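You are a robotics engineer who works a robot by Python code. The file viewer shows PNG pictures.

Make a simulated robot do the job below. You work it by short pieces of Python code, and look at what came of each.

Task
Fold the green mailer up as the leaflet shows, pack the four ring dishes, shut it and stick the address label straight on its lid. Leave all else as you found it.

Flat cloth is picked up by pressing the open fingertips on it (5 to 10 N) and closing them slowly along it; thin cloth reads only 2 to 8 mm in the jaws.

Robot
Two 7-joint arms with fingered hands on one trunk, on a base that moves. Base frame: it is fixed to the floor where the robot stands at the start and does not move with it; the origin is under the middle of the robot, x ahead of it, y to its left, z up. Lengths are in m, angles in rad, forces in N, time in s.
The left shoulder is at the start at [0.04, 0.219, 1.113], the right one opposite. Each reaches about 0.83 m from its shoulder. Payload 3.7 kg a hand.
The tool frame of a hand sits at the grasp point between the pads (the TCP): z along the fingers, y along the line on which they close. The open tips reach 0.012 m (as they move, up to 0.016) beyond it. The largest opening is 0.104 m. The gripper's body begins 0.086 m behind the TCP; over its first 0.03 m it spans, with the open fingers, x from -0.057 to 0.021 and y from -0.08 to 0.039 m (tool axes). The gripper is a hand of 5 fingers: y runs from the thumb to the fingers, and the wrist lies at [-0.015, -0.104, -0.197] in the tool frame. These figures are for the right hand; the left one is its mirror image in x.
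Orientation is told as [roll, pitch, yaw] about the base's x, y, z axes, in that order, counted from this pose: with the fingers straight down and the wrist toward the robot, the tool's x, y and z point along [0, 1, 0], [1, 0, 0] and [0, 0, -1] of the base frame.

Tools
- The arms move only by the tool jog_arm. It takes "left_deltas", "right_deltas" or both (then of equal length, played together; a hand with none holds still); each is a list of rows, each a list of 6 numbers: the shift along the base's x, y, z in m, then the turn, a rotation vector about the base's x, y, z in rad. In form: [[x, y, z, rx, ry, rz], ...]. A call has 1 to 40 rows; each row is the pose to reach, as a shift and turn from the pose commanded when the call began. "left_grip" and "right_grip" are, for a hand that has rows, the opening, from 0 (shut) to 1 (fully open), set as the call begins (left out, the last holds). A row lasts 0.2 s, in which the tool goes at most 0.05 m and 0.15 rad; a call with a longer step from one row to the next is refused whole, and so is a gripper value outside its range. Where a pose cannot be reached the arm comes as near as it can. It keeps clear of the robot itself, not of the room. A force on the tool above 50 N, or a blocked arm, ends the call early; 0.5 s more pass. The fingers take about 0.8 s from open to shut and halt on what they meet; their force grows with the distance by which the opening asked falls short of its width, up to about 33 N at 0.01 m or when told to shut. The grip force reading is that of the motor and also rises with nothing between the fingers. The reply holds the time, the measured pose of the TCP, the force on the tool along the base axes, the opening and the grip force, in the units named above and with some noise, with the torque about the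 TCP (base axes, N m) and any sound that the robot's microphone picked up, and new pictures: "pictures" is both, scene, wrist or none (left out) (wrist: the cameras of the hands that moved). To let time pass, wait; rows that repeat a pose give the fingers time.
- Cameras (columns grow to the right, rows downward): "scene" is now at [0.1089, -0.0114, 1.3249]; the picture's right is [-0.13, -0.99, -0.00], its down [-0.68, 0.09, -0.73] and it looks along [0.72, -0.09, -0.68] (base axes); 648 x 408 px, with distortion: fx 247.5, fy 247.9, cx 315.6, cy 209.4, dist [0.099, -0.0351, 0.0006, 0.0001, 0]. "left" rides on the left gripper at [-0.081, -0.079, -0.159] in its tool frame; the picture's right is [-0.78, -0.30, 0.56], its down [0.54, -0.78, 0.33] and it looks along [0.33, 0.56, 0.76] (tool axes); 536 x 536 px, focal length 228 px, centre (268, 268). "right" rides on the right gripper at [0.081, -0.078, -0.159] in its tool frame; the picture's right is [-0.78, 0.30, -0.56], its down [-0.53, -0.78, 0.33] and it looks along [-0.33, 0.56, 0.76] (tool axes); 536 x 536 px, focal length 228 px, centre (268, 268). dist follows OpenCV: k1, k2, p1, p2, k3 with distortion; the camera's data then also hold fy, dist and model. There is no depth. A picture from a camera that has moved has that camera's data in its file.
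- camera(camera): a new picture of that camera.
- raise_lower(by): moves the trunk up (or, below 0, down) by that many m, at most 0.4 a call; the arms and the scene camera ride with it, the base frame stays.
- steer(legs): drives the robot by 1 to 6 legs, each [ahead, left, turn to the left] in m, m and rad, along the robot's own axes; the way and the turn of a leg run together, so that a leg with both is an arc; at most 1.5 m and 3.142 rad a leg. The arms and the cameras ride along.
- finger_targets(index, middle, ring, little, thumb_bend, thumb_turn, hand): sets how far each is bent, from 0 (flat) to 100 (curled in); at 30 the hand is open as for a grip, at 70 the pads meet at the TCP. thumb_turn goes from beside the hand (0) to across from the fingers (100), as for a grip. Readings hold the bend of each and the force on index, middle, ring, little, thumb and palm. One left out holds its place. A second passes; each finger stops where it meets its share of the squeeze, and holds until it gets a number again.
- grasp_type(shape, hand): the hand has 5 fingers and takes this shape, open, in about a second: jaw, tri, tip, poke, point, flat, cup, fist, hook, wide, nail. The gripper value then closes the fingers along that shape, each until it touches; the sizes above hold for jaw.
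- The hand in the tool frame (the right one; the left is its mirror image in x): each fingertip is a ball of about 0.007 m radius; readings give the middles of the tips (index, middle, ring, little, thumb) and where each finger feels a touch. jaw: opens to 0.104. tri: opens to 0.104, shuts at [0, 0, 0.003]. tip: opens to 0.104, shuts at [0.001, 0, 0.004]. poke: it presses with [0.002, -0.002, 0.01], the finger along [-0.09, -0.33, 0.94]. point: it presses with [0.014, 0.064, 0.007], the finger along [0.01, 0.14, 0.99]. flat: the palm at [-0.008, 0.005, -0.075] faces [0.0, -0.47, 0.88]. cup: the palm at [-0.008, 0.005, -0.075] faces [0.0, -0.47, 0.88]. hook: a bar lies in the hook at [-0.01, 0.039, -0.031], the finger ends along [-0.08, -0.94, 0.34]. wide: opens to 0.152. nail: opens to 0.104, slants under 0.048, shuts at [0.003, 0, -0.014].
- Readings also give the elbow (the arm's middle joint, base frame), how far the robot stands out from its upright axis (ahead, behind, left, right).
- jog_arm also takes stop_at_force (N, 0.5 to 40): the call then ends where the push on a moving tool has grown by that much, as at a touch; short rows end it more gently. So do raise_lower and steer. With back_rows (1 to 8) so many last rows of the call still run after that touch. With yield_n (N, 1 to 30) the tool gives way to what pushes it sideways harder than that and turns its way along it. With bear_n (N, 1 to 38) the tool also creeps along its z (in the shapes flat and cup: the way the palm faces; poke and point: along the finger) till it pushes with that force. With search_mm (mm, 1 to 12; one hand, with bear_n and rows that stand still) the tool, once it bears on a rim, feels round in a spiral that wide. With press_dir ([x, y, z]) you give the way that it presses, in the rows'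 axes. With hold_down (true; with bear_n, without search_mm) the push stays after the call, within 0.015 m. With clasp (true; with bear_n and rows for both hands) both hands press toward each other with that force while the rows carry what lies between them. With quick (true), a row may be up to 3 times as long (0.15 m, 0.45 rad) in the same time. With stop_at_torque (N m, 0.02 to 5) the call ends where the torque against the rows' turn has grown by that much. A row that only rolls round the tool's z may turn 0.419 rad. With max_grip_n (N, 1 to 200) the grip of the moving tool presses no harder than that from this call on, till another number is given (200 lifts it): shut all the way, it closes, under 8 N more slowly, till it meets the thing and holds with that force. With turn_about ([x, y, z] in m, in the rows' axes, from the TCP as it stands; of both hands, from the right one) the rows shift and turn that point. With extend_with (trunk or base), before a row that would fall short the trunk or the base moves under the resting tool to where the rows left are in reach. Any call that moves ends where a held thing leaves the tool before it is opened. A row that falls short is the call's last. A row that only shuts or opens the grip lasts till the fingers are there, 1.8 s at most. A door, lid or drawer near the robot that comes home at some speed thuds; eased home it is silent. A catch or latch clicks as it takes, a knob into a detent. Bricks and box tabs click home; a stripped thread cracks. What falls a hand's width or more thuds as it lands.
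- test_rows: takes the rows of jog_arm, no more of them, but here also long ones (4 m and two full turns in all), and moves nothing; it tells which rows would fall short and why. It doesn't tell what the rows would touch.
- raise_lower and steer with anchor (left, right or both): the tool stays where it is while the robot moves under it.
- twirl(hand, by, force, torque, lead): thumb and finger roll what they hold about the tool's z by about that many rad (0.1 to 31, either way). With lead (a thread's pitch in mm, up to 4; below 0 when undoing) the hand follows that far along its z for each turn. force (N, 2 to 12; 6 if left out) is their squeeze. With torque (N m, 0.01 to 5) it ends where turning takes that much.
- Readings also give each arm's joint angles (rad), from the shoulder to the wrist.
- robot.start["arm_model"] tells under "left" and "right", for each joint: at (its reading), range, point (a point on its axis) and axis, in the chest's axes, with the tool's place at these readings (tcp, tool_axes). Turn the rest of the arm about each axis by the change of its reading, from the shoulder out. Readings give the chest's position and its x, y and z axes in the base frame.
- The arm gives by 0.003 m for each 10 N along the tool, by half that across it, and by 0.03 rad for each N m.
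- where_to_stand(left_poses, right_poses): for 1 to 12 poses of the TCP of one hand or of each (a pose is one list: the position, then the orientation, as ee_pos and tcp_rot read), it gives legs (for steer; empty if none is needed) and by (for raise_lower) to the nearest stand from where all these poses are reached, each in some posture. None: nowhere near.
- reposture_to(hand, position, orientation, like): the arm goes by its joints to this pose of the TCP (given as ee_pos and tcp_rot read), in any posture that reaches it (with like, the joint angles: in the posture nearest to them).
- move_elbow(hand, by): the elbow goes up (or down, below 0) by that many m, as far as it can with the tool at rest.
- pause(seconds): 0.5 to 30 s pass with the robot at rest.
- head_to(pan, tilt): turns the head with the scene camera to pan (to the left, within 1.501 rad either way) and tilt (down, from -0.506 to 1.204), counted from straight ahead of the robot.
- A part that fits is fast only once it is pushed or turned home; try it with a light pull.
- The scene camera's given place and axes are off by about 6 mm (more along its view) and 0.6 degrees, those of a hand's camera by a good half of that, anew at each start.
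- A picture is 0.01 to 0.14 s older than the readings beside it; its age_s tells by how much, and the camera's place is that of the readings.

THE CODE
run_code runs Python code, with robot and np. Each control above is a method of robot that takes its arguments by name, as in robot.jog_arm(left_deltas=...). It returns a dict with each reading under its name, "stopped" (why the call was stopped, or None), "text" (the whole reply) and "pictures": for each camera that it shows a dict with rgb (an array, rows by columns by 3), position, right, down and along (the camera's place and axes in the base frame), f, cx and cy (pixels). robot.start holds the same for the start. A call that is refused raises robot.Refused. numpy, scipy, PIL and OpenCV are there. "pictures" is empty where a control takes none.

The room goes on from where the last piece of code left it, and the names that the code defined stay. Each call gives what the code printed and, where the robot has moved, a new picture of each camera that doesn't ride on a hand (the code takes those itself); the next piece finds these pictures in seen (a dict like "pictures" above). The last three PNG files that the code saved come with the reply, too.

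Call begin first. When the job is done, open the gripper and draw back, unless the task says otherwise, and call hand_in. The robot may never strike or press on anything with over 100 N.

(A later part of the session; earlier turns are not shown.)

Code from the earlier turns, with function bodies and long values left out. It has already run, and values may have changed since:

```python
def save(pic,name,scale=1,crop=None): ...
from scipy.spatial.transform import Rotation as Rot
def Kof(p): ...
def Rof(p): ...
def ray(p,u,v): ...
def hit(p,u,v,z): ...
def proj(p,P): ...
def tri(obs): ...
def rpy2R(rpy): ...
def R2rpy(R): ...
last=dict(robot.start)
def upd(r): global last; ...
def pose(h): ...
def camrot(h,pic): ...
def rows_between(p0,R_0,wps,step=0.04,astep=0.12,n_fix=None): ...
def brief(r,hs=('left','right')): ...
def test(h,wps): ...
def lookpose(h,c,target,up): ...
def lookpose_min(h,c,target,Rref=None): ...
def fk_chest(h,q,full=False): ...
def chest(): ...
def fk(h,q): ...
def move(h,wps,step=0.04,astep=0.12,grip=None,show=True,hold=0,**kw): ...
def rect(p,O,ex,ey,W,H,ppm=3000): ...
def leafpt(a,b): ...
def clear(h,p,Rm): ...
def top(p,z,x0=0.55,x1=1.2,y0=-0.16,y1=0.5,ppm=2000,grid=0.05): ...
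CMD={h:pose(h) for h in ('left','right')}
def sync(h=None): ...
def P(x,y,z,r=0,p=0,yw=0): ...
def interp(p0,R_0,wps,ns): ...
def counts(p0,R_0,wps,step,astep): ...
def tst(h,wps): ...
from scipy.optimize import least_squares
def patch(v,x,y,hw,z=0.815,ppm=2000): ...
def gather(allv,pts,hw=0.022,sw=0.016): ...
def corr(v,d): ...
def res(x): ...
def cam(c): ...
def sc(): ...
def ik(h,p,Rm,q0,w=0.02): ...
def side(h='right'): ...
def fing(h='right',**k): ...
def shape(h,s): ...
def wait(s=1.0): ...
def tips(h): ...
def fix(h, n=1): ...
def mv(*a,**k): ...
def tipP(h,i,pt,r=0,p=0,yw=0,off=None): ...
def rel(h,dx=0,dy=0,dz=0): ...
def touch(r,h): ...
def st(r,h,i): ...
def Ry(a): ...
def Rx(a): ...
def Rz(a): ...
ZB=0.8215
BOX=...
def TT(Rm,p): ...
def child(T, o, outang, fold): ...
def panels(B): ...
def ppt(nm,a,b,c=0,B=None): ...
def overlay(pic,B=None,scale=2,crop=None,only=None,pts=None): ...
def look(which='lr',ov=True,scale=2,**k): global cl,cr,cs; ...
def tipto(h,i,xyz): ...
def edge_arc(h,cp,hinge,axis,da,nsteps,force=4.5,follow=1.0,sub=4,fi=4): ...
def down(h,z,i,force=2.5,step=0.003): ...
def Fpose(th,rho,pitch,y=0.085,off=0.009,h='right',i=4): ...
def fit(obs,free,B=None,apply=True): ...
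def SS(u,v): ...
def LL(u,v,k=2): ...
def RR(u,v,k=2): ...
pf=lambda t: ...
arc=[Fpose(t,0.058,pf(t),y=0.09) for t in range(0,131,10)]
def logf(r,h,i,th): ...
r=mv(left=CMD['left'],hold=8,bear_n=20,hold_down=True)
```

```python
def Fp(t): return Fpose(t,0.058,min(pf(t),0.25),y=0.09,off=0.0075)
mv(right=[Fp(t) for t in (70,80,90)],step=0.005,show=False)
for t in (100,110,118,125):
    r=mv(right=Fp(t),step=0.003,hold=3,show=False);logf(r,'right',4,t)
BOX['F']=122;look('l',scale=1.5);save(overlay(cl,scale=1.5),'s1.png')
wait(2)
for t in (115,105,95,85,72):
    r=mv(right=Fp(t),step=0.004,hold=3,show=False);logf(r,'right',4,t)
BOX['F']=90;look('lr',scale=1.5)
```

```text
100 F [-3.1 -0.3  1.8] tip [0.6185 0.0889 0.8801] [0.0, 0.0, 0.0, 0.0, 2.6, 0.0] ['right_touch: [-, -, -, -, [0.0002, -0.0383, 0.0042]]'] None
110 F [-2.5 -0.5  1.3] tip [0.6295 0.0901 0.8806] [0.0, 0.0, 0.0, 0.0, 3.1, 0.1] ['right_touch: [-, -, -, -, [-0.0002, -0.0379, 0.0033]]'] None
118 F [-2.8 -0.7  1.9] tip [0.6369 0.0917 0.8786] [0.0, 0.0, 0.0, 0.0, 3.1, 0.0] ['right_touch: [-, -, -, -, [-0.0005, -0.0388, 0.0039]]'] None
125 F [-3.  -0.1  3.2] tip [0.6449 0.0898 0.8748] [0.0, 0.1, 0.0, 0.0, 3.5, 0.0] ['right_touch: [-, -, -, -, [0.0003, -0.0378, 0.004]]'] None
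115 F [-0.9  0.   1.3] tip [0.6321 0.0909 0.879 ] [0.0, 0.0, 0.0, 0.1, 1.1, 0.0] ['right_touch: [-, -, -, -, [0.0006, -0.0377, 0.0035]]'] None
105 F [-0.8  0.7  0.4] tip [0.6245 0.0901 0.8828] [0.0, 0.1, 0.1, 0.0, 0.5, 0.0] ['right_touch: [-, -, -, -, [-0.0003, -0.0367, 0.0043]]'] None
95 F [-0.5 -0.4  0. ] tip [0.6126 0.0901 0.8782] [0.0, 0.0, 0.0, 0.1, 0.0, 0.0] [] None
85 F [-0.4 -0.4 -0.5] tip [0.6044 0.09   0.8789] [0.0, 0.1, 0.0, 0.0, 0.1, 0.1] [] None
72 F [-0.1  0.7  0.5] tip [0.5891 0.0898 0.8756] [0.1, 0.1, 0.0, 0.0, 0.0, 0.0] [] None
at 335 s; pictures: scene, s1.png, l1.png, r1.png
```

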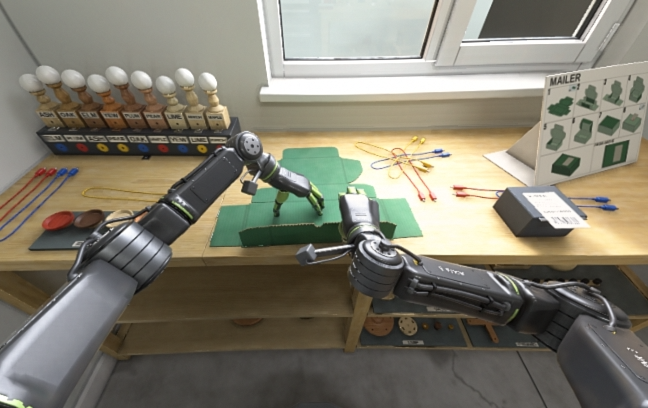

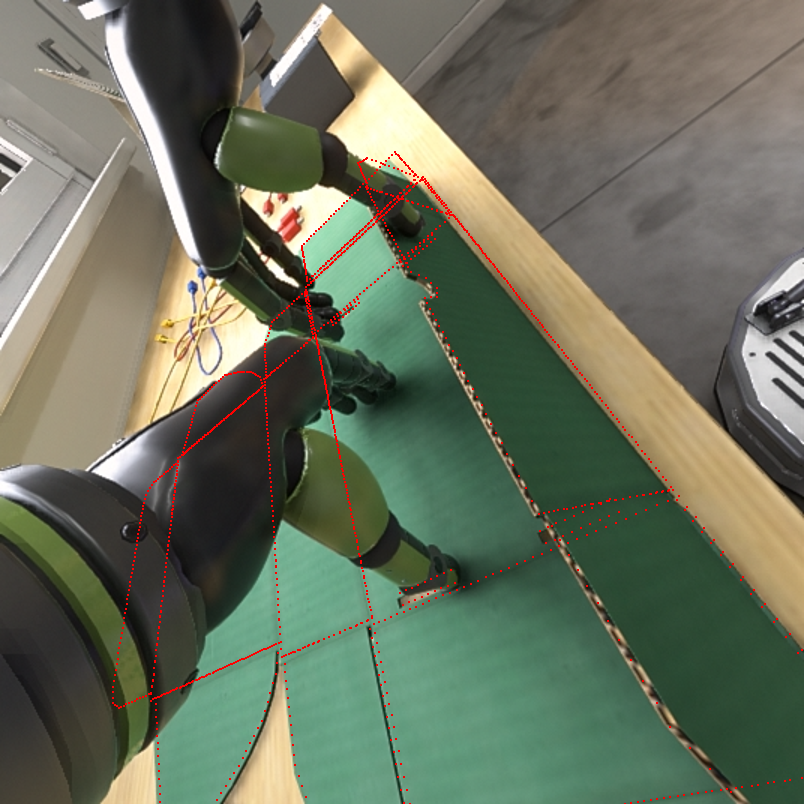

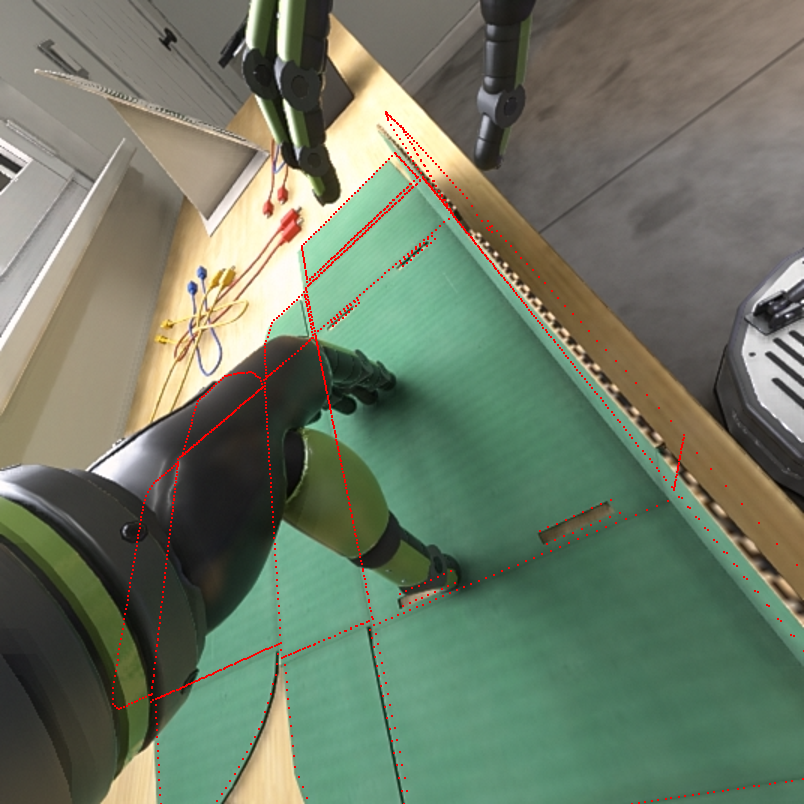

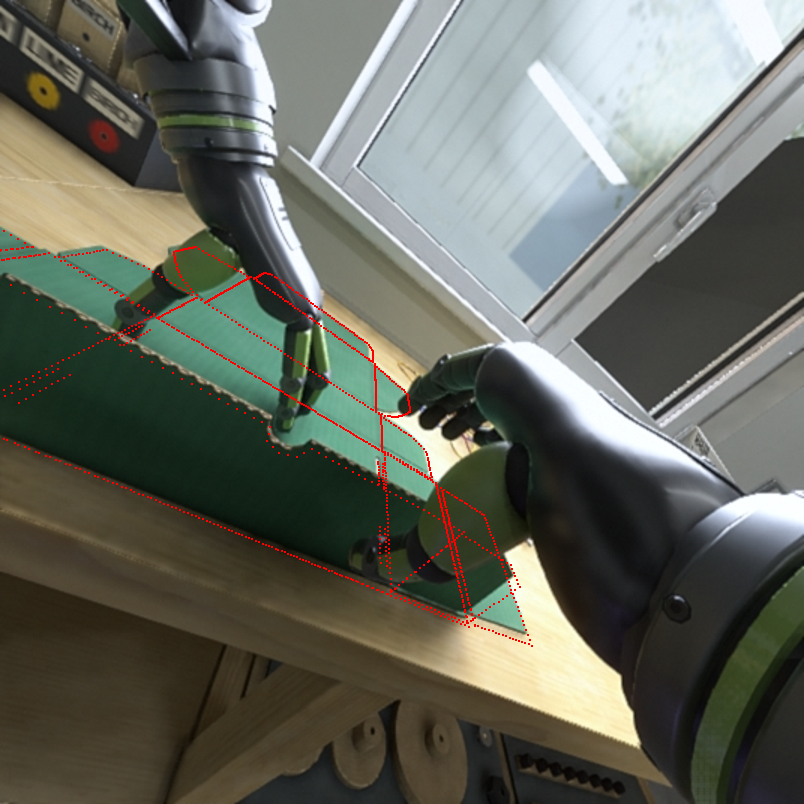

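```python
def lift(h,dz=0.04,dx=0,dy=0):
    import io,contextlib
    with contextlib.redirect_stdout(io.StringIO()): mv(**{h:rel(h,dx,dy,dz)},step=0.015,hold=2)
    sync(h)
lift('left',0.05);mv(left=P(0.72,0.33,0.98,0,0,-1.3),lg=1.0,show=False)
mv(right=[rel('right',-0.015,0,0.04),P(0.62,0.0,0.98,0,0,0)],show=False)
r=upd(robot.steer(legs=[[0.11,0,0]]));sync();print(r['robot x, y, heading']);brief(r)
BOX['F']=94
look('lrs')
```

```text
[0.2408, 0.161, -0.006]
t=345.1 stopped=None
 left p=[0.83   0.3317 0.9794] rpy=[ 0.    -0.003 -1.297] F=[-0.5 -0.5  0.6] w=0.0959
 right p=[0.7322 0.0004 0.981 ] rpy=[ 0.005  0.003 -0.002] F=[-0.3  0.5 -0.3] w=0.0742
at 347 s; pictures: scene, l1.png, r1.png, s1.png
```

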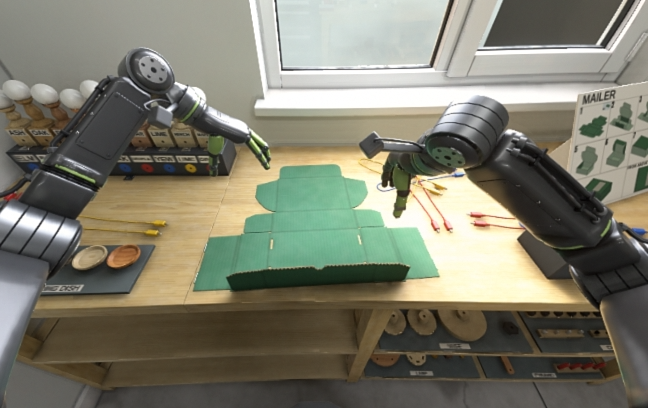

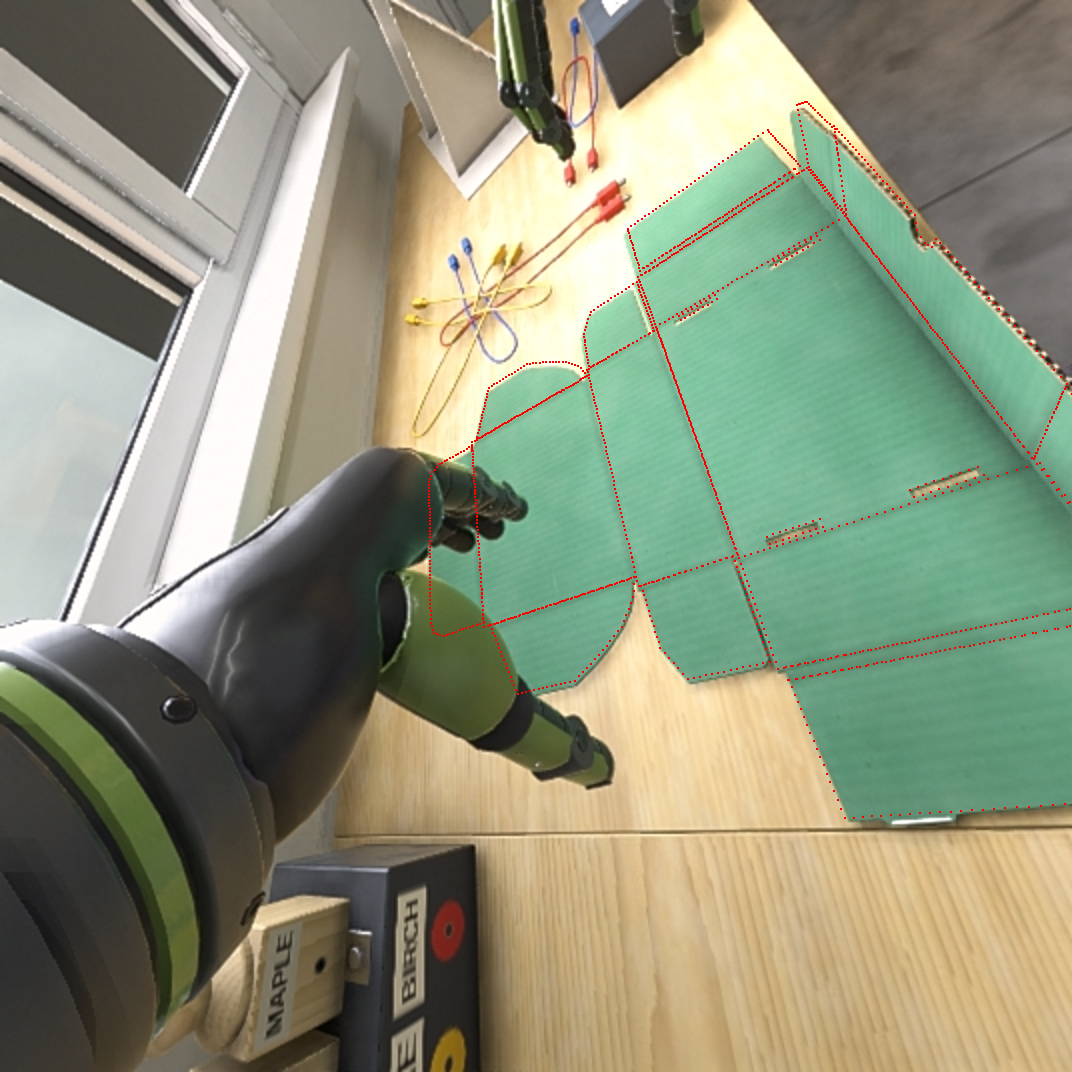

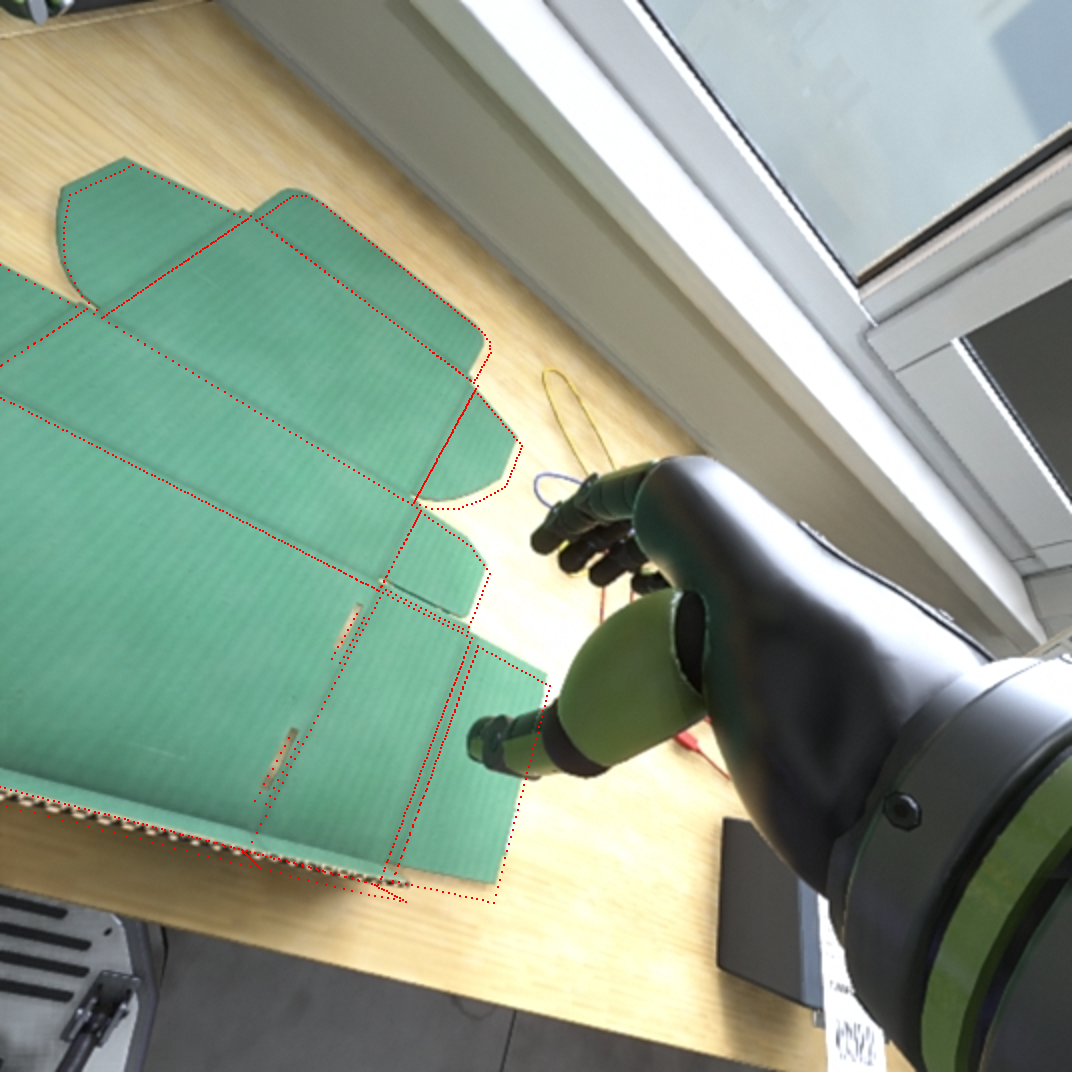

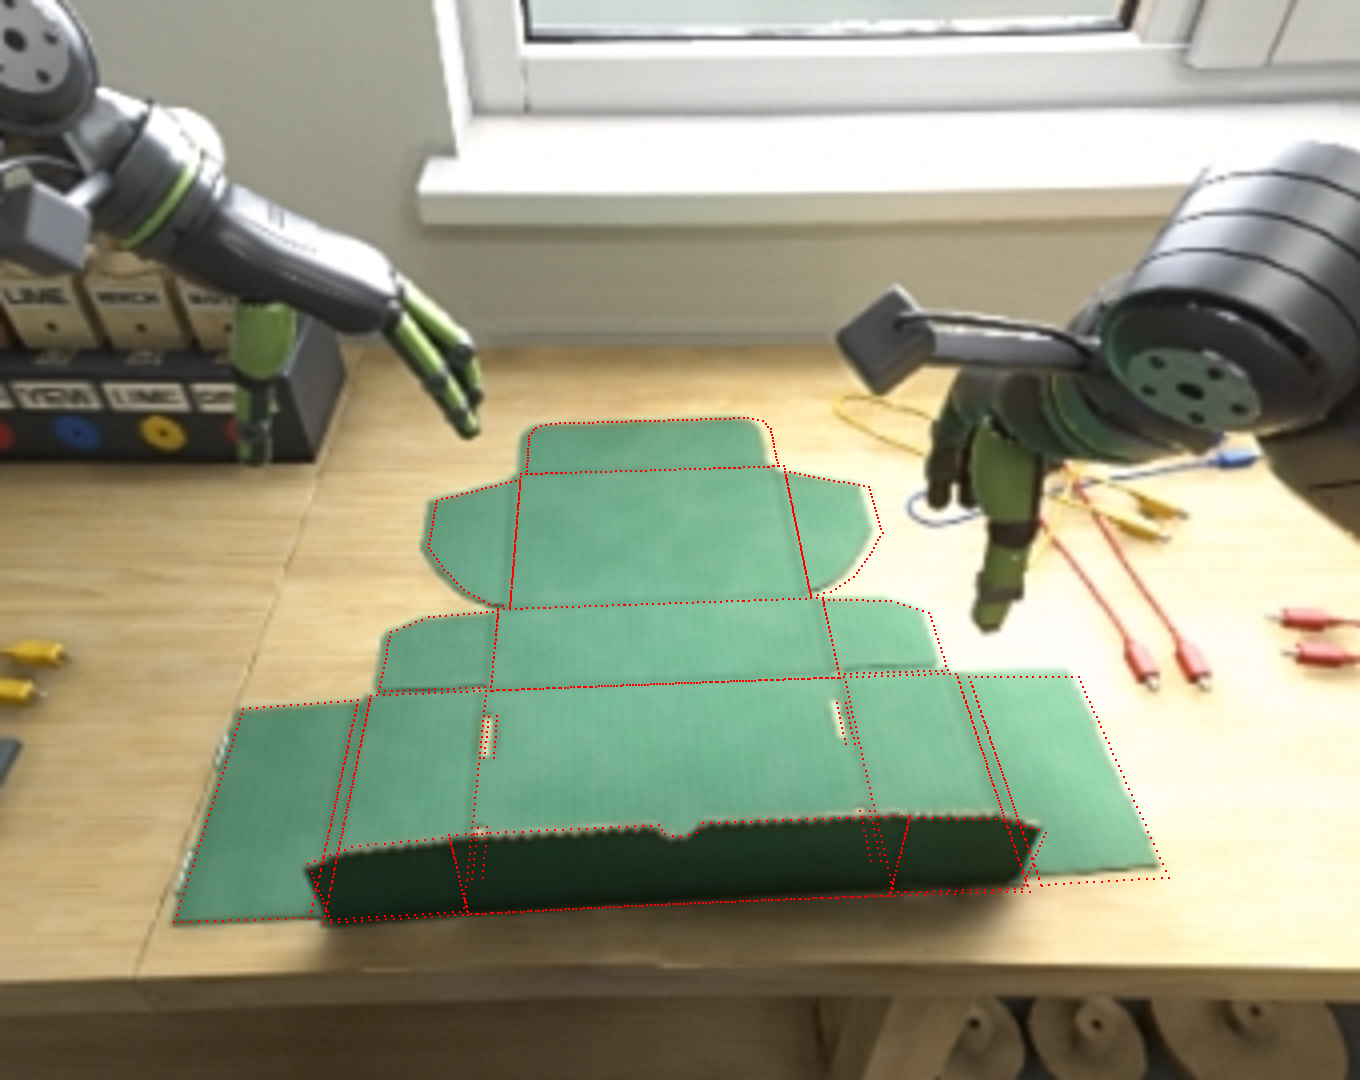

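```python
fit([LL(735,557)+('base',.077,.118),LL(1031,462)+('base',-.077,.118),LL(848,821)+('bL',.0705,-.071),RR(497,883)+('bR',.0705,-.071),RR(545,675)+('bR',.0705,.071),RR(382,580)+('base',.077,-.118),SS(174,924)+('bL',.0705,.071),SS(1159,866)+('bR',.0705,-.071)],['x','y','yaw'])
def bp(X,Y,z):
    v=Rz(BOX['yaw'])@np.array([X,Y,0]);return np.array([BOX['x']+v[0],BOX['y']+v[1],z])
def BP(X,Y,z,r=0,p=0,yw=0): return (bp(X,Y,z),Rz(BOX['yaw'])@rpy2R([r,p,yw]))
mv(left=BP(0.112,0.043,0.86,0,-0.03,-1.62),hold=1)
down('left',0.815,1,3)
r=mv(left=CMD['left'],hold=8,bear_n=20,hold_down=True);st(r,'left',4)
pin=ppt('F',0.052,0.065,-0.001);Rp=Rz(BOX['yaw'])@rpy2R([0,0.07,0]);print(pin)
hb=bp(0.077,0,ZB);ax=Rz(BOX['yaw'])@np.array([0,1.,0])
def about(pose_,pt,axis,ang,follow=1):
    p,Rm=pose_;return (pt+Rot.from_rotvec(axis*ang).apply(p-pt),Rot.from_rotvec(axis*ang*follow).as_matrix()@Rm)
tst('right',[(pin+[0,0,0.06],Rp),(pin,Rp)]+[about((pin,Rp),hb,ax,a) for a in np.linspace(0.1,0.7,7)])
```

```text
{'x': np.float64(0.6971), 'y': np.float64(0.1554), 'yaw': np.float64(0.0605)} res [ 0.9  2.6 -0.   1.2  0.2  0.8  1.   1.   2.9 -0.5  1.   1.6  0.3 -0.1  1.  -1. ]
t=351.1 stopped=None
 left p=[0.8064 0.2047 0.8589] rpy=[ 0.003 -0.029 -1.562] F=[ 0.1 -0.9 -0.7] w=0.0959
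  tip [0.817  0.1445 0.8312] [0.1, 0.3, 0.0, 0.0, 0.9, 0.0] ['left_touch: [-, [0.0069, 0.0633, 0.0118], -, -, [0.0003, -0.06, 0.008]]']
t=356.3 stopped=None
 left p=[0.806  0.2049 0.8333] rpy=[ 0.01  -0.035 -1.564] F=[-1.8  5.3 21.3] w=0.0937
  tip [0.8061 0.2643 0.8308] [0.0, 10.8, 0.1, 0.1, 10.1, 0.0] ['left_touch: [-, [0.0076, 0.0618, 0.0125], -, -, [-0.0037, -0.0654, 0.0075]]']
[0.6268 0.086  0.8734]
every row is in reach
at 357 s; pictures: scene
```

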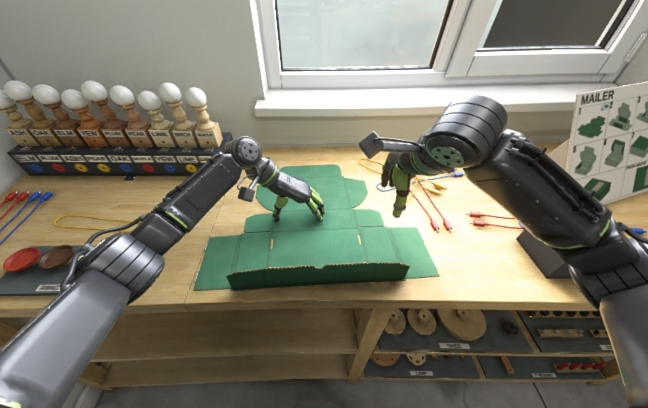

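```python
shape('right','tri')
mv(right=(pin+[0,0,0.06],Rp),rg=0.4,hold=2);fix('right')
mv(right=(pin,Rp),step=0.01,hold=1)
r=mv(right=(pin,Rp),rg=0,max_grip_n=14,hold=6);st(r,'right',4);print(last['right_fingertips'])
for a in (0.1,0.2,0.35):
    r=mv(right=about((pin,Rp),hb,ax,a),step=0.004,hold=2,show=False);logf(r,'right',4,a);print('   L',r['left_contact_force'],r['left_ee_pos'])
look('ls',ov=False)
```

```text
right tri [[0.0088, 0.0591, 0.0027], [-0.0087, 0.0596, 0.004], [-0.0254, -0.0069, -0.0515], [-0.0376, -0.0084, -0.057], [-0.0001, -0.0592, 0.0005]] [30.0, 30.0, 92.0, 93.0, 35.0, 98.0]
t=362.1 stopped=None
 right p=[0.6239 0.0865 0.934 ] rpy=[0.002 0.07  0.058] F=[0.5 0.  0.8] w=0.0416
t=366.0 stopped=None
 right p=[0.6294 0.0856 0.8713] rpy=[-0.006  0.071  0.065] F=[ 0.3 -0.1  0. ] w=0.0423
t=369.1 stopped=None
 right p=[0.6293 0.0855 0.8716] rpy=[-0.006  0.071  0.065] F=[-0.5 -0.5  0.1] w=0.0011
  tip [0.6192 0.0844 0.87  ] [6.0, 5.4, 0.0, 0.1, 11.7, 0.0] ['right_touch: [[0.0093, -0.0009, 0.0033], [-0.008, -0.0014, 0.0032], -, -, [-0.0004, -0.0049, 0.0021]]']
[[0.0081, 0.0032, 0.003], [-0.0083, 0.0028, 0.0031], [-0.0257, -0.0058, -0.0649], [-0.0371, -0.0061, -0.0698], [-0.0004, -0.01, 0.0023]]
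0.1 F [-0.2 -3.3 -1.6] tip [0.6257 0.0847 0.8866] [5.8, 5.2, 0.0, 0.1, 11.6, 0.0] ['right_touch: [[0.0089, -0.0026, 0.0028], [-0.0074, -0.0021, 0.0022], -, -, [0.0, -0.0052, 0.0023]]'] None
   L [-1.2, 4.6, 19.3] [0.8061, 0.2044, 0.8322]
0.2 F [-1.  -0.5 -1.5] tip [0.6328 0.0863 0.9015] [5.6, 5.9, 0.0, 0.0, 12.1, 0.1] ['right_touch: [[0.0084, -0.0017, 0.0033], [-0.0105, -0.0019, 0.0026], -, -, [0.0001, -0.0059, 0.003]]'] None
   L [-0.7, 3.3, 21.1] [0.8059, 0.2045, 0.8323]
0.35 F [-1.2 -0.1 -2.1] tip [0.6458 0.0857 0.9227] [5.3, 6.5, 0.0, 0.1, 11.8, 0.0] ['right_touch: [[0.0071, -0.0018, 0.0029], [-0.0106, -0.0016, 0.0032], -, -, [0.0001, -0.0063, 0.002]]'] None
   L [-1.7, 3.4, 20.7] [0.8059, 0.2043, 0.8323]
at 376 s; pictures: scene, l1.png, s1.png
```

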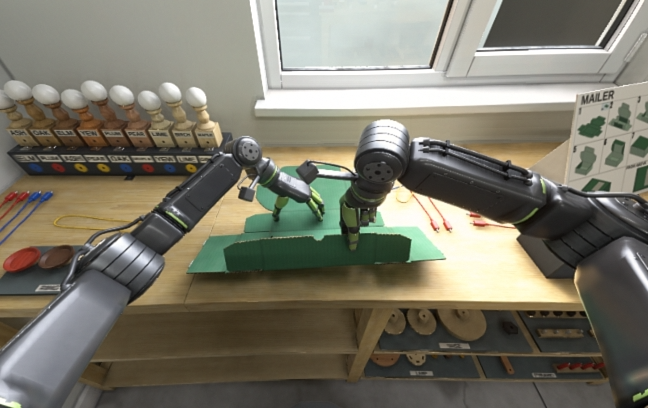

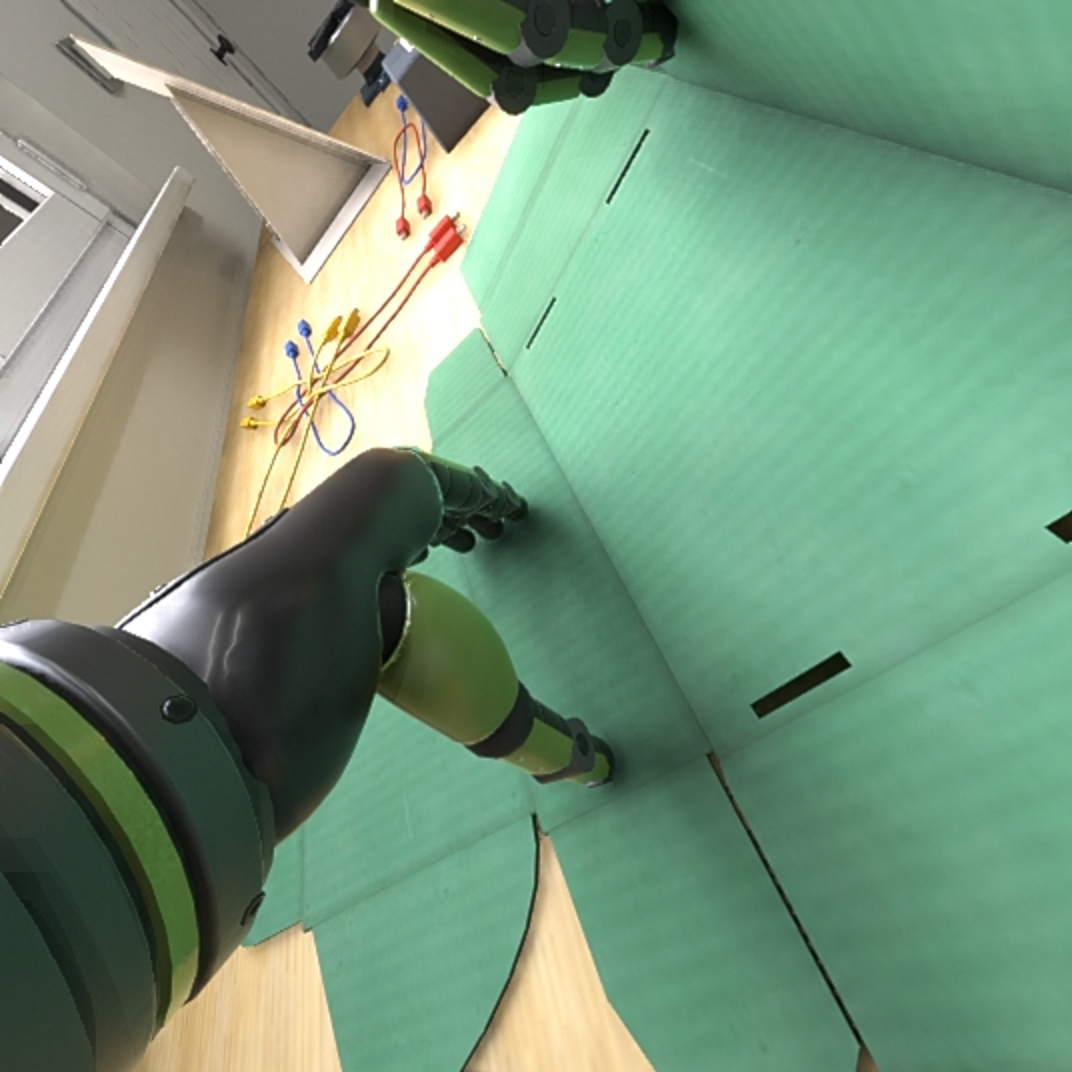

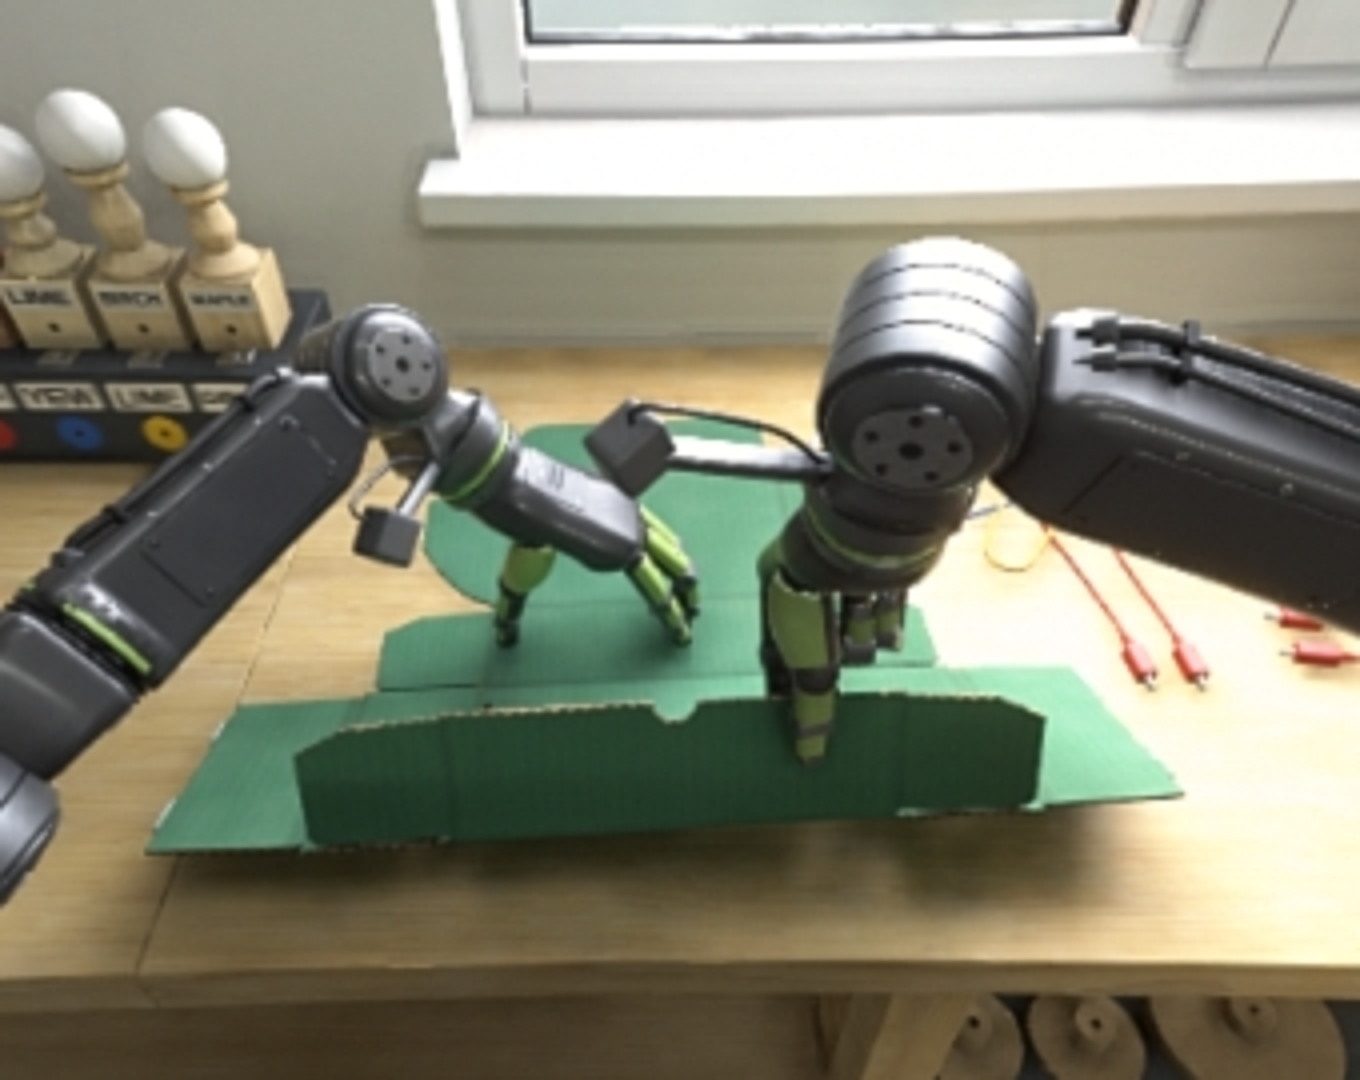

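```python
for a in (0.47,0.57):
    r=mv(right=about((pin,Rp),hb,ax,a),step=0.004,hold=2,show=False);logf(r,'right',4,a);print('   L',r['left_contact_force'],r['left_ee_pos'])
look('rs',ov=False);print(cam('left')['position'])
```

```text
0.47 F [-1.8  1.2 -0.6] tip [0.6582 0.0864 0.9366] [5.9, 6.1, 0.1, 0.1, 12.8, 0.0] ['right_touch: [[0.0077, -0.002, 0.0034], [-0.0104, -0.0024, 0.0034], -, -, [-0.0005, -0.0056, 0.0029]]'] None
   L [-0.8, 1.0, 19.3] [0.8058, 0.2042, 0.8322]
0.57 F [-1.2  0.2 -1. ] tip [0.6702 0.0868 0.9494] [6.3, 6.1, 0.0, 0.1, 12.6, 0.1] ['right_touch: [[0.0082, -0.0016, 0.0027], [-0.0099, -0.0021, 0.0025], -, -, [0.0011, -0.0054, 0.0014]]'] None
   L [-0.4, 1.7, 20.7] [0.8059, 0.204, 0.8335]
[0.7248 0.2892 0.9897]
at 382 s; pictures: scene, r1.png, s1.png
```

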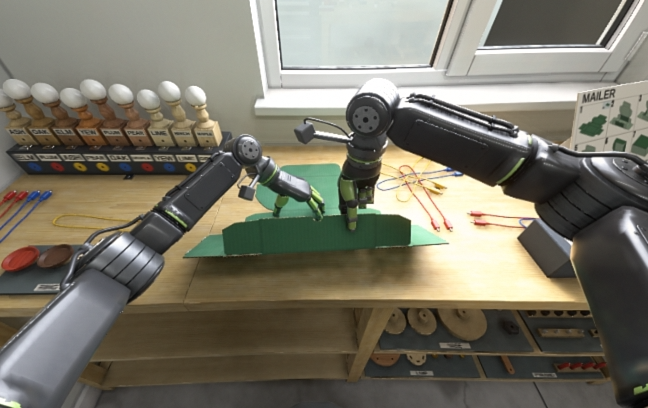

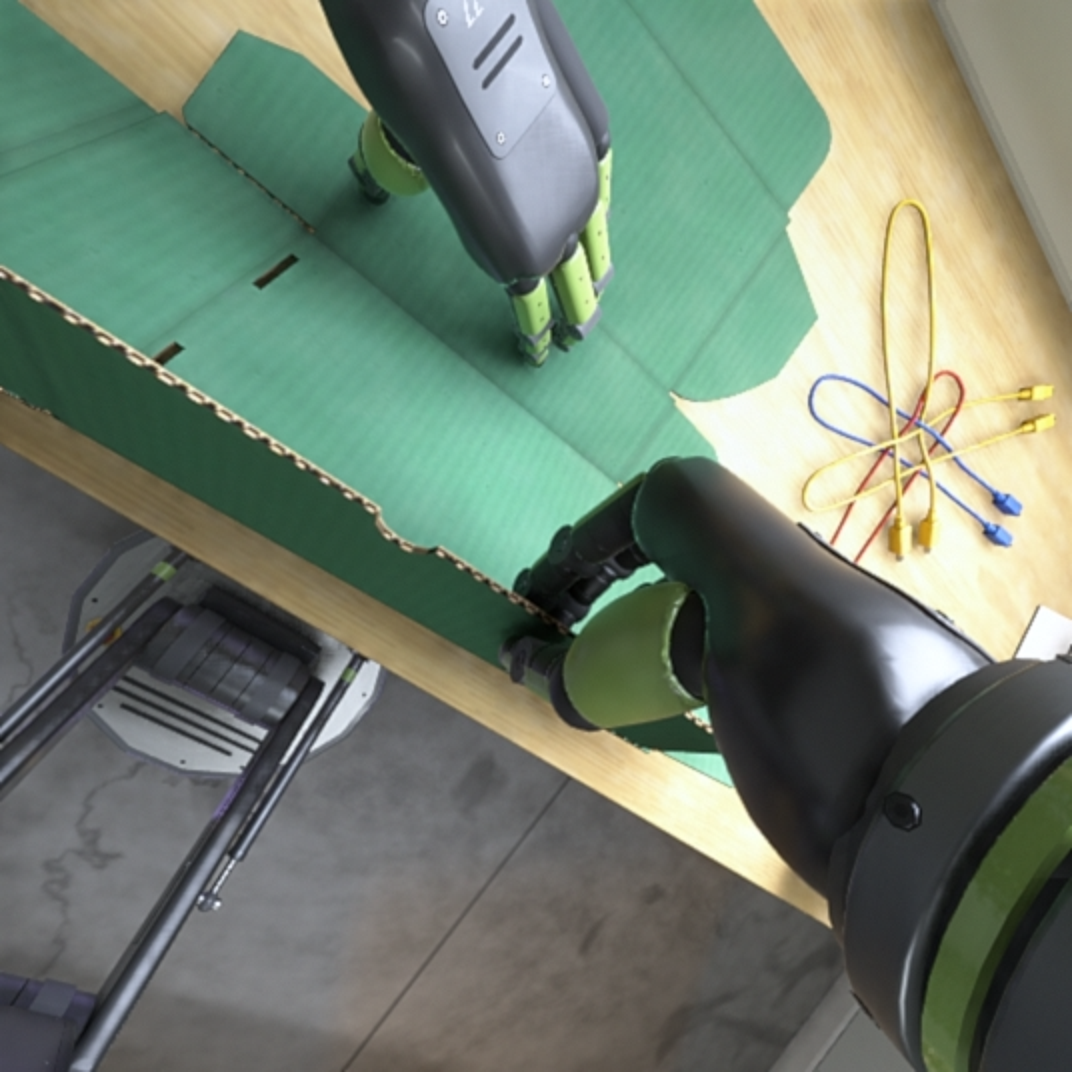

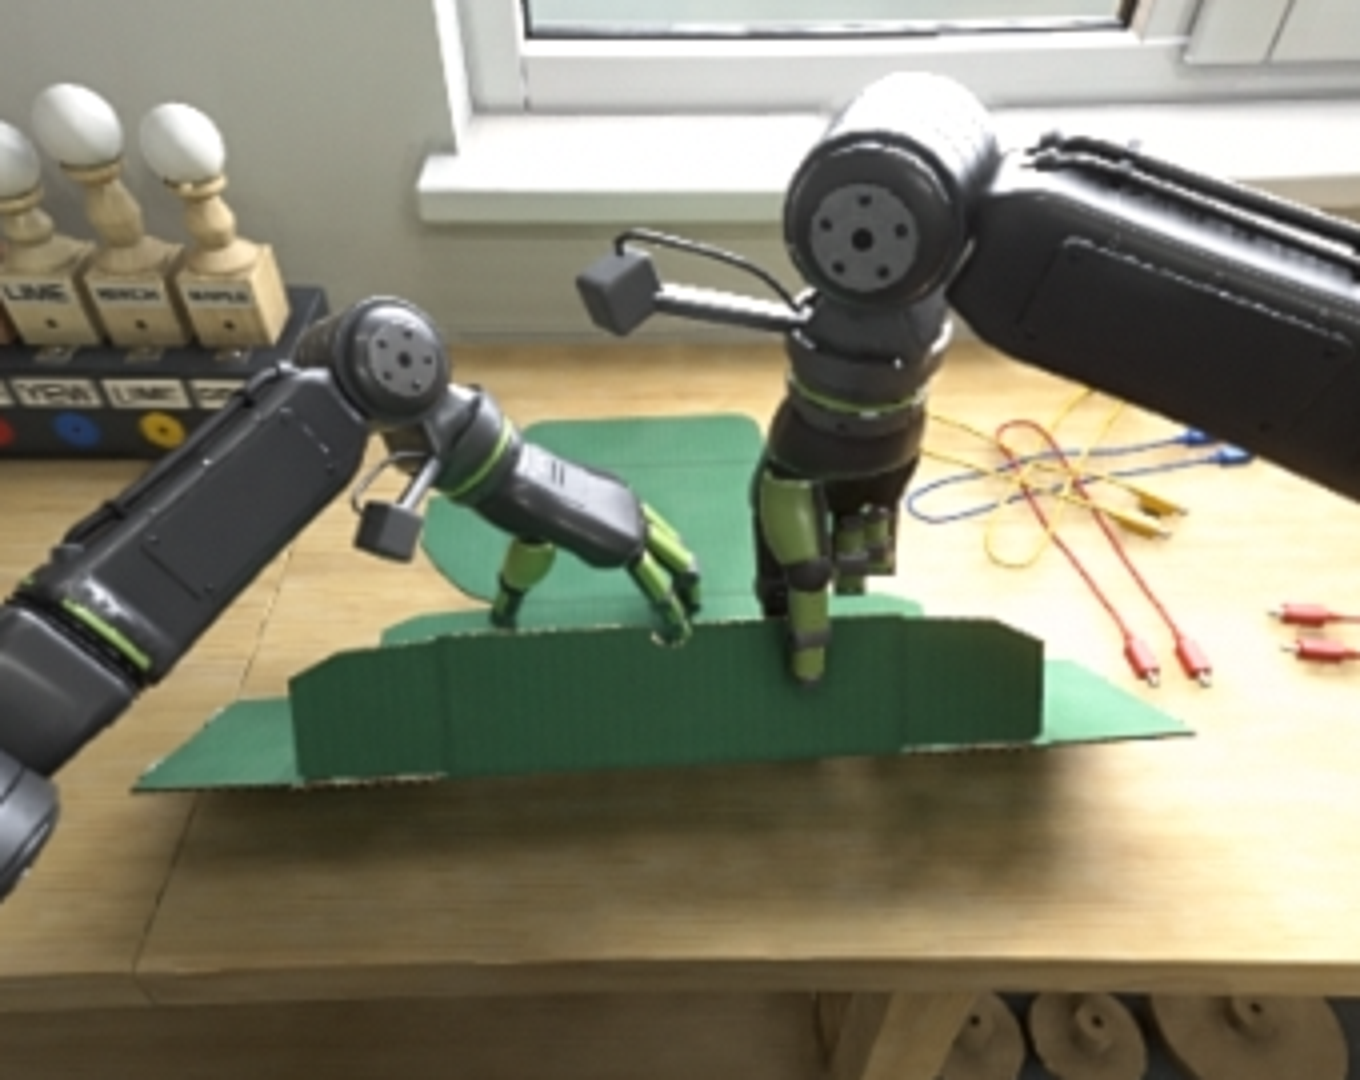

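```python
r=mv(right=about((pin,Rp),hb,ax,0.68),step=0.003,hold=2,stop_at_force=4,show=False);logf(r,'right',4,0.68);print('   L',r['left_contact_force'])
wait(3)
mv(right=[about((pin,Rp),hb,ax,a) for a in (0.6,0.5,0.4,0.33)],step=0.006,hold=1,show=False)
lift('left',0.07);mv(left=BP(0.05,0.16,1.0,0,0,-1.5),lg=1.0,show=False)
mv(right=[about((pin,Rp),hb,ax,a) for a in (0.2,0.1,0.005)],step=0.006,hold=2)
BOX['B']=14
look('lrs')
```

```text
0.68 F [-1.4 -0.5 -2. ] tip [0.6879 0.0872 0.961 ] [6.4, 6.2, 0.0, 0.0, 12.5, 0.0] ['right_touch: [[0.0079, -0.0023, 0.0032], [-0.0092, -0.0033, 0.0036], -, -, [-0.0007, -0.0046, 0.0018]]'] None
   L [-1.3, 1.7, 21.0]
t=399.8 stopped=None
 right p=[0.6304 0.0842 0.8737] rpy=[0.001 0.078 0.06 ] F=[-0.3  0.7  0.2] w=0.0004
at 400 s; pictures: scene, l1.png, r1.png, s1.png
```

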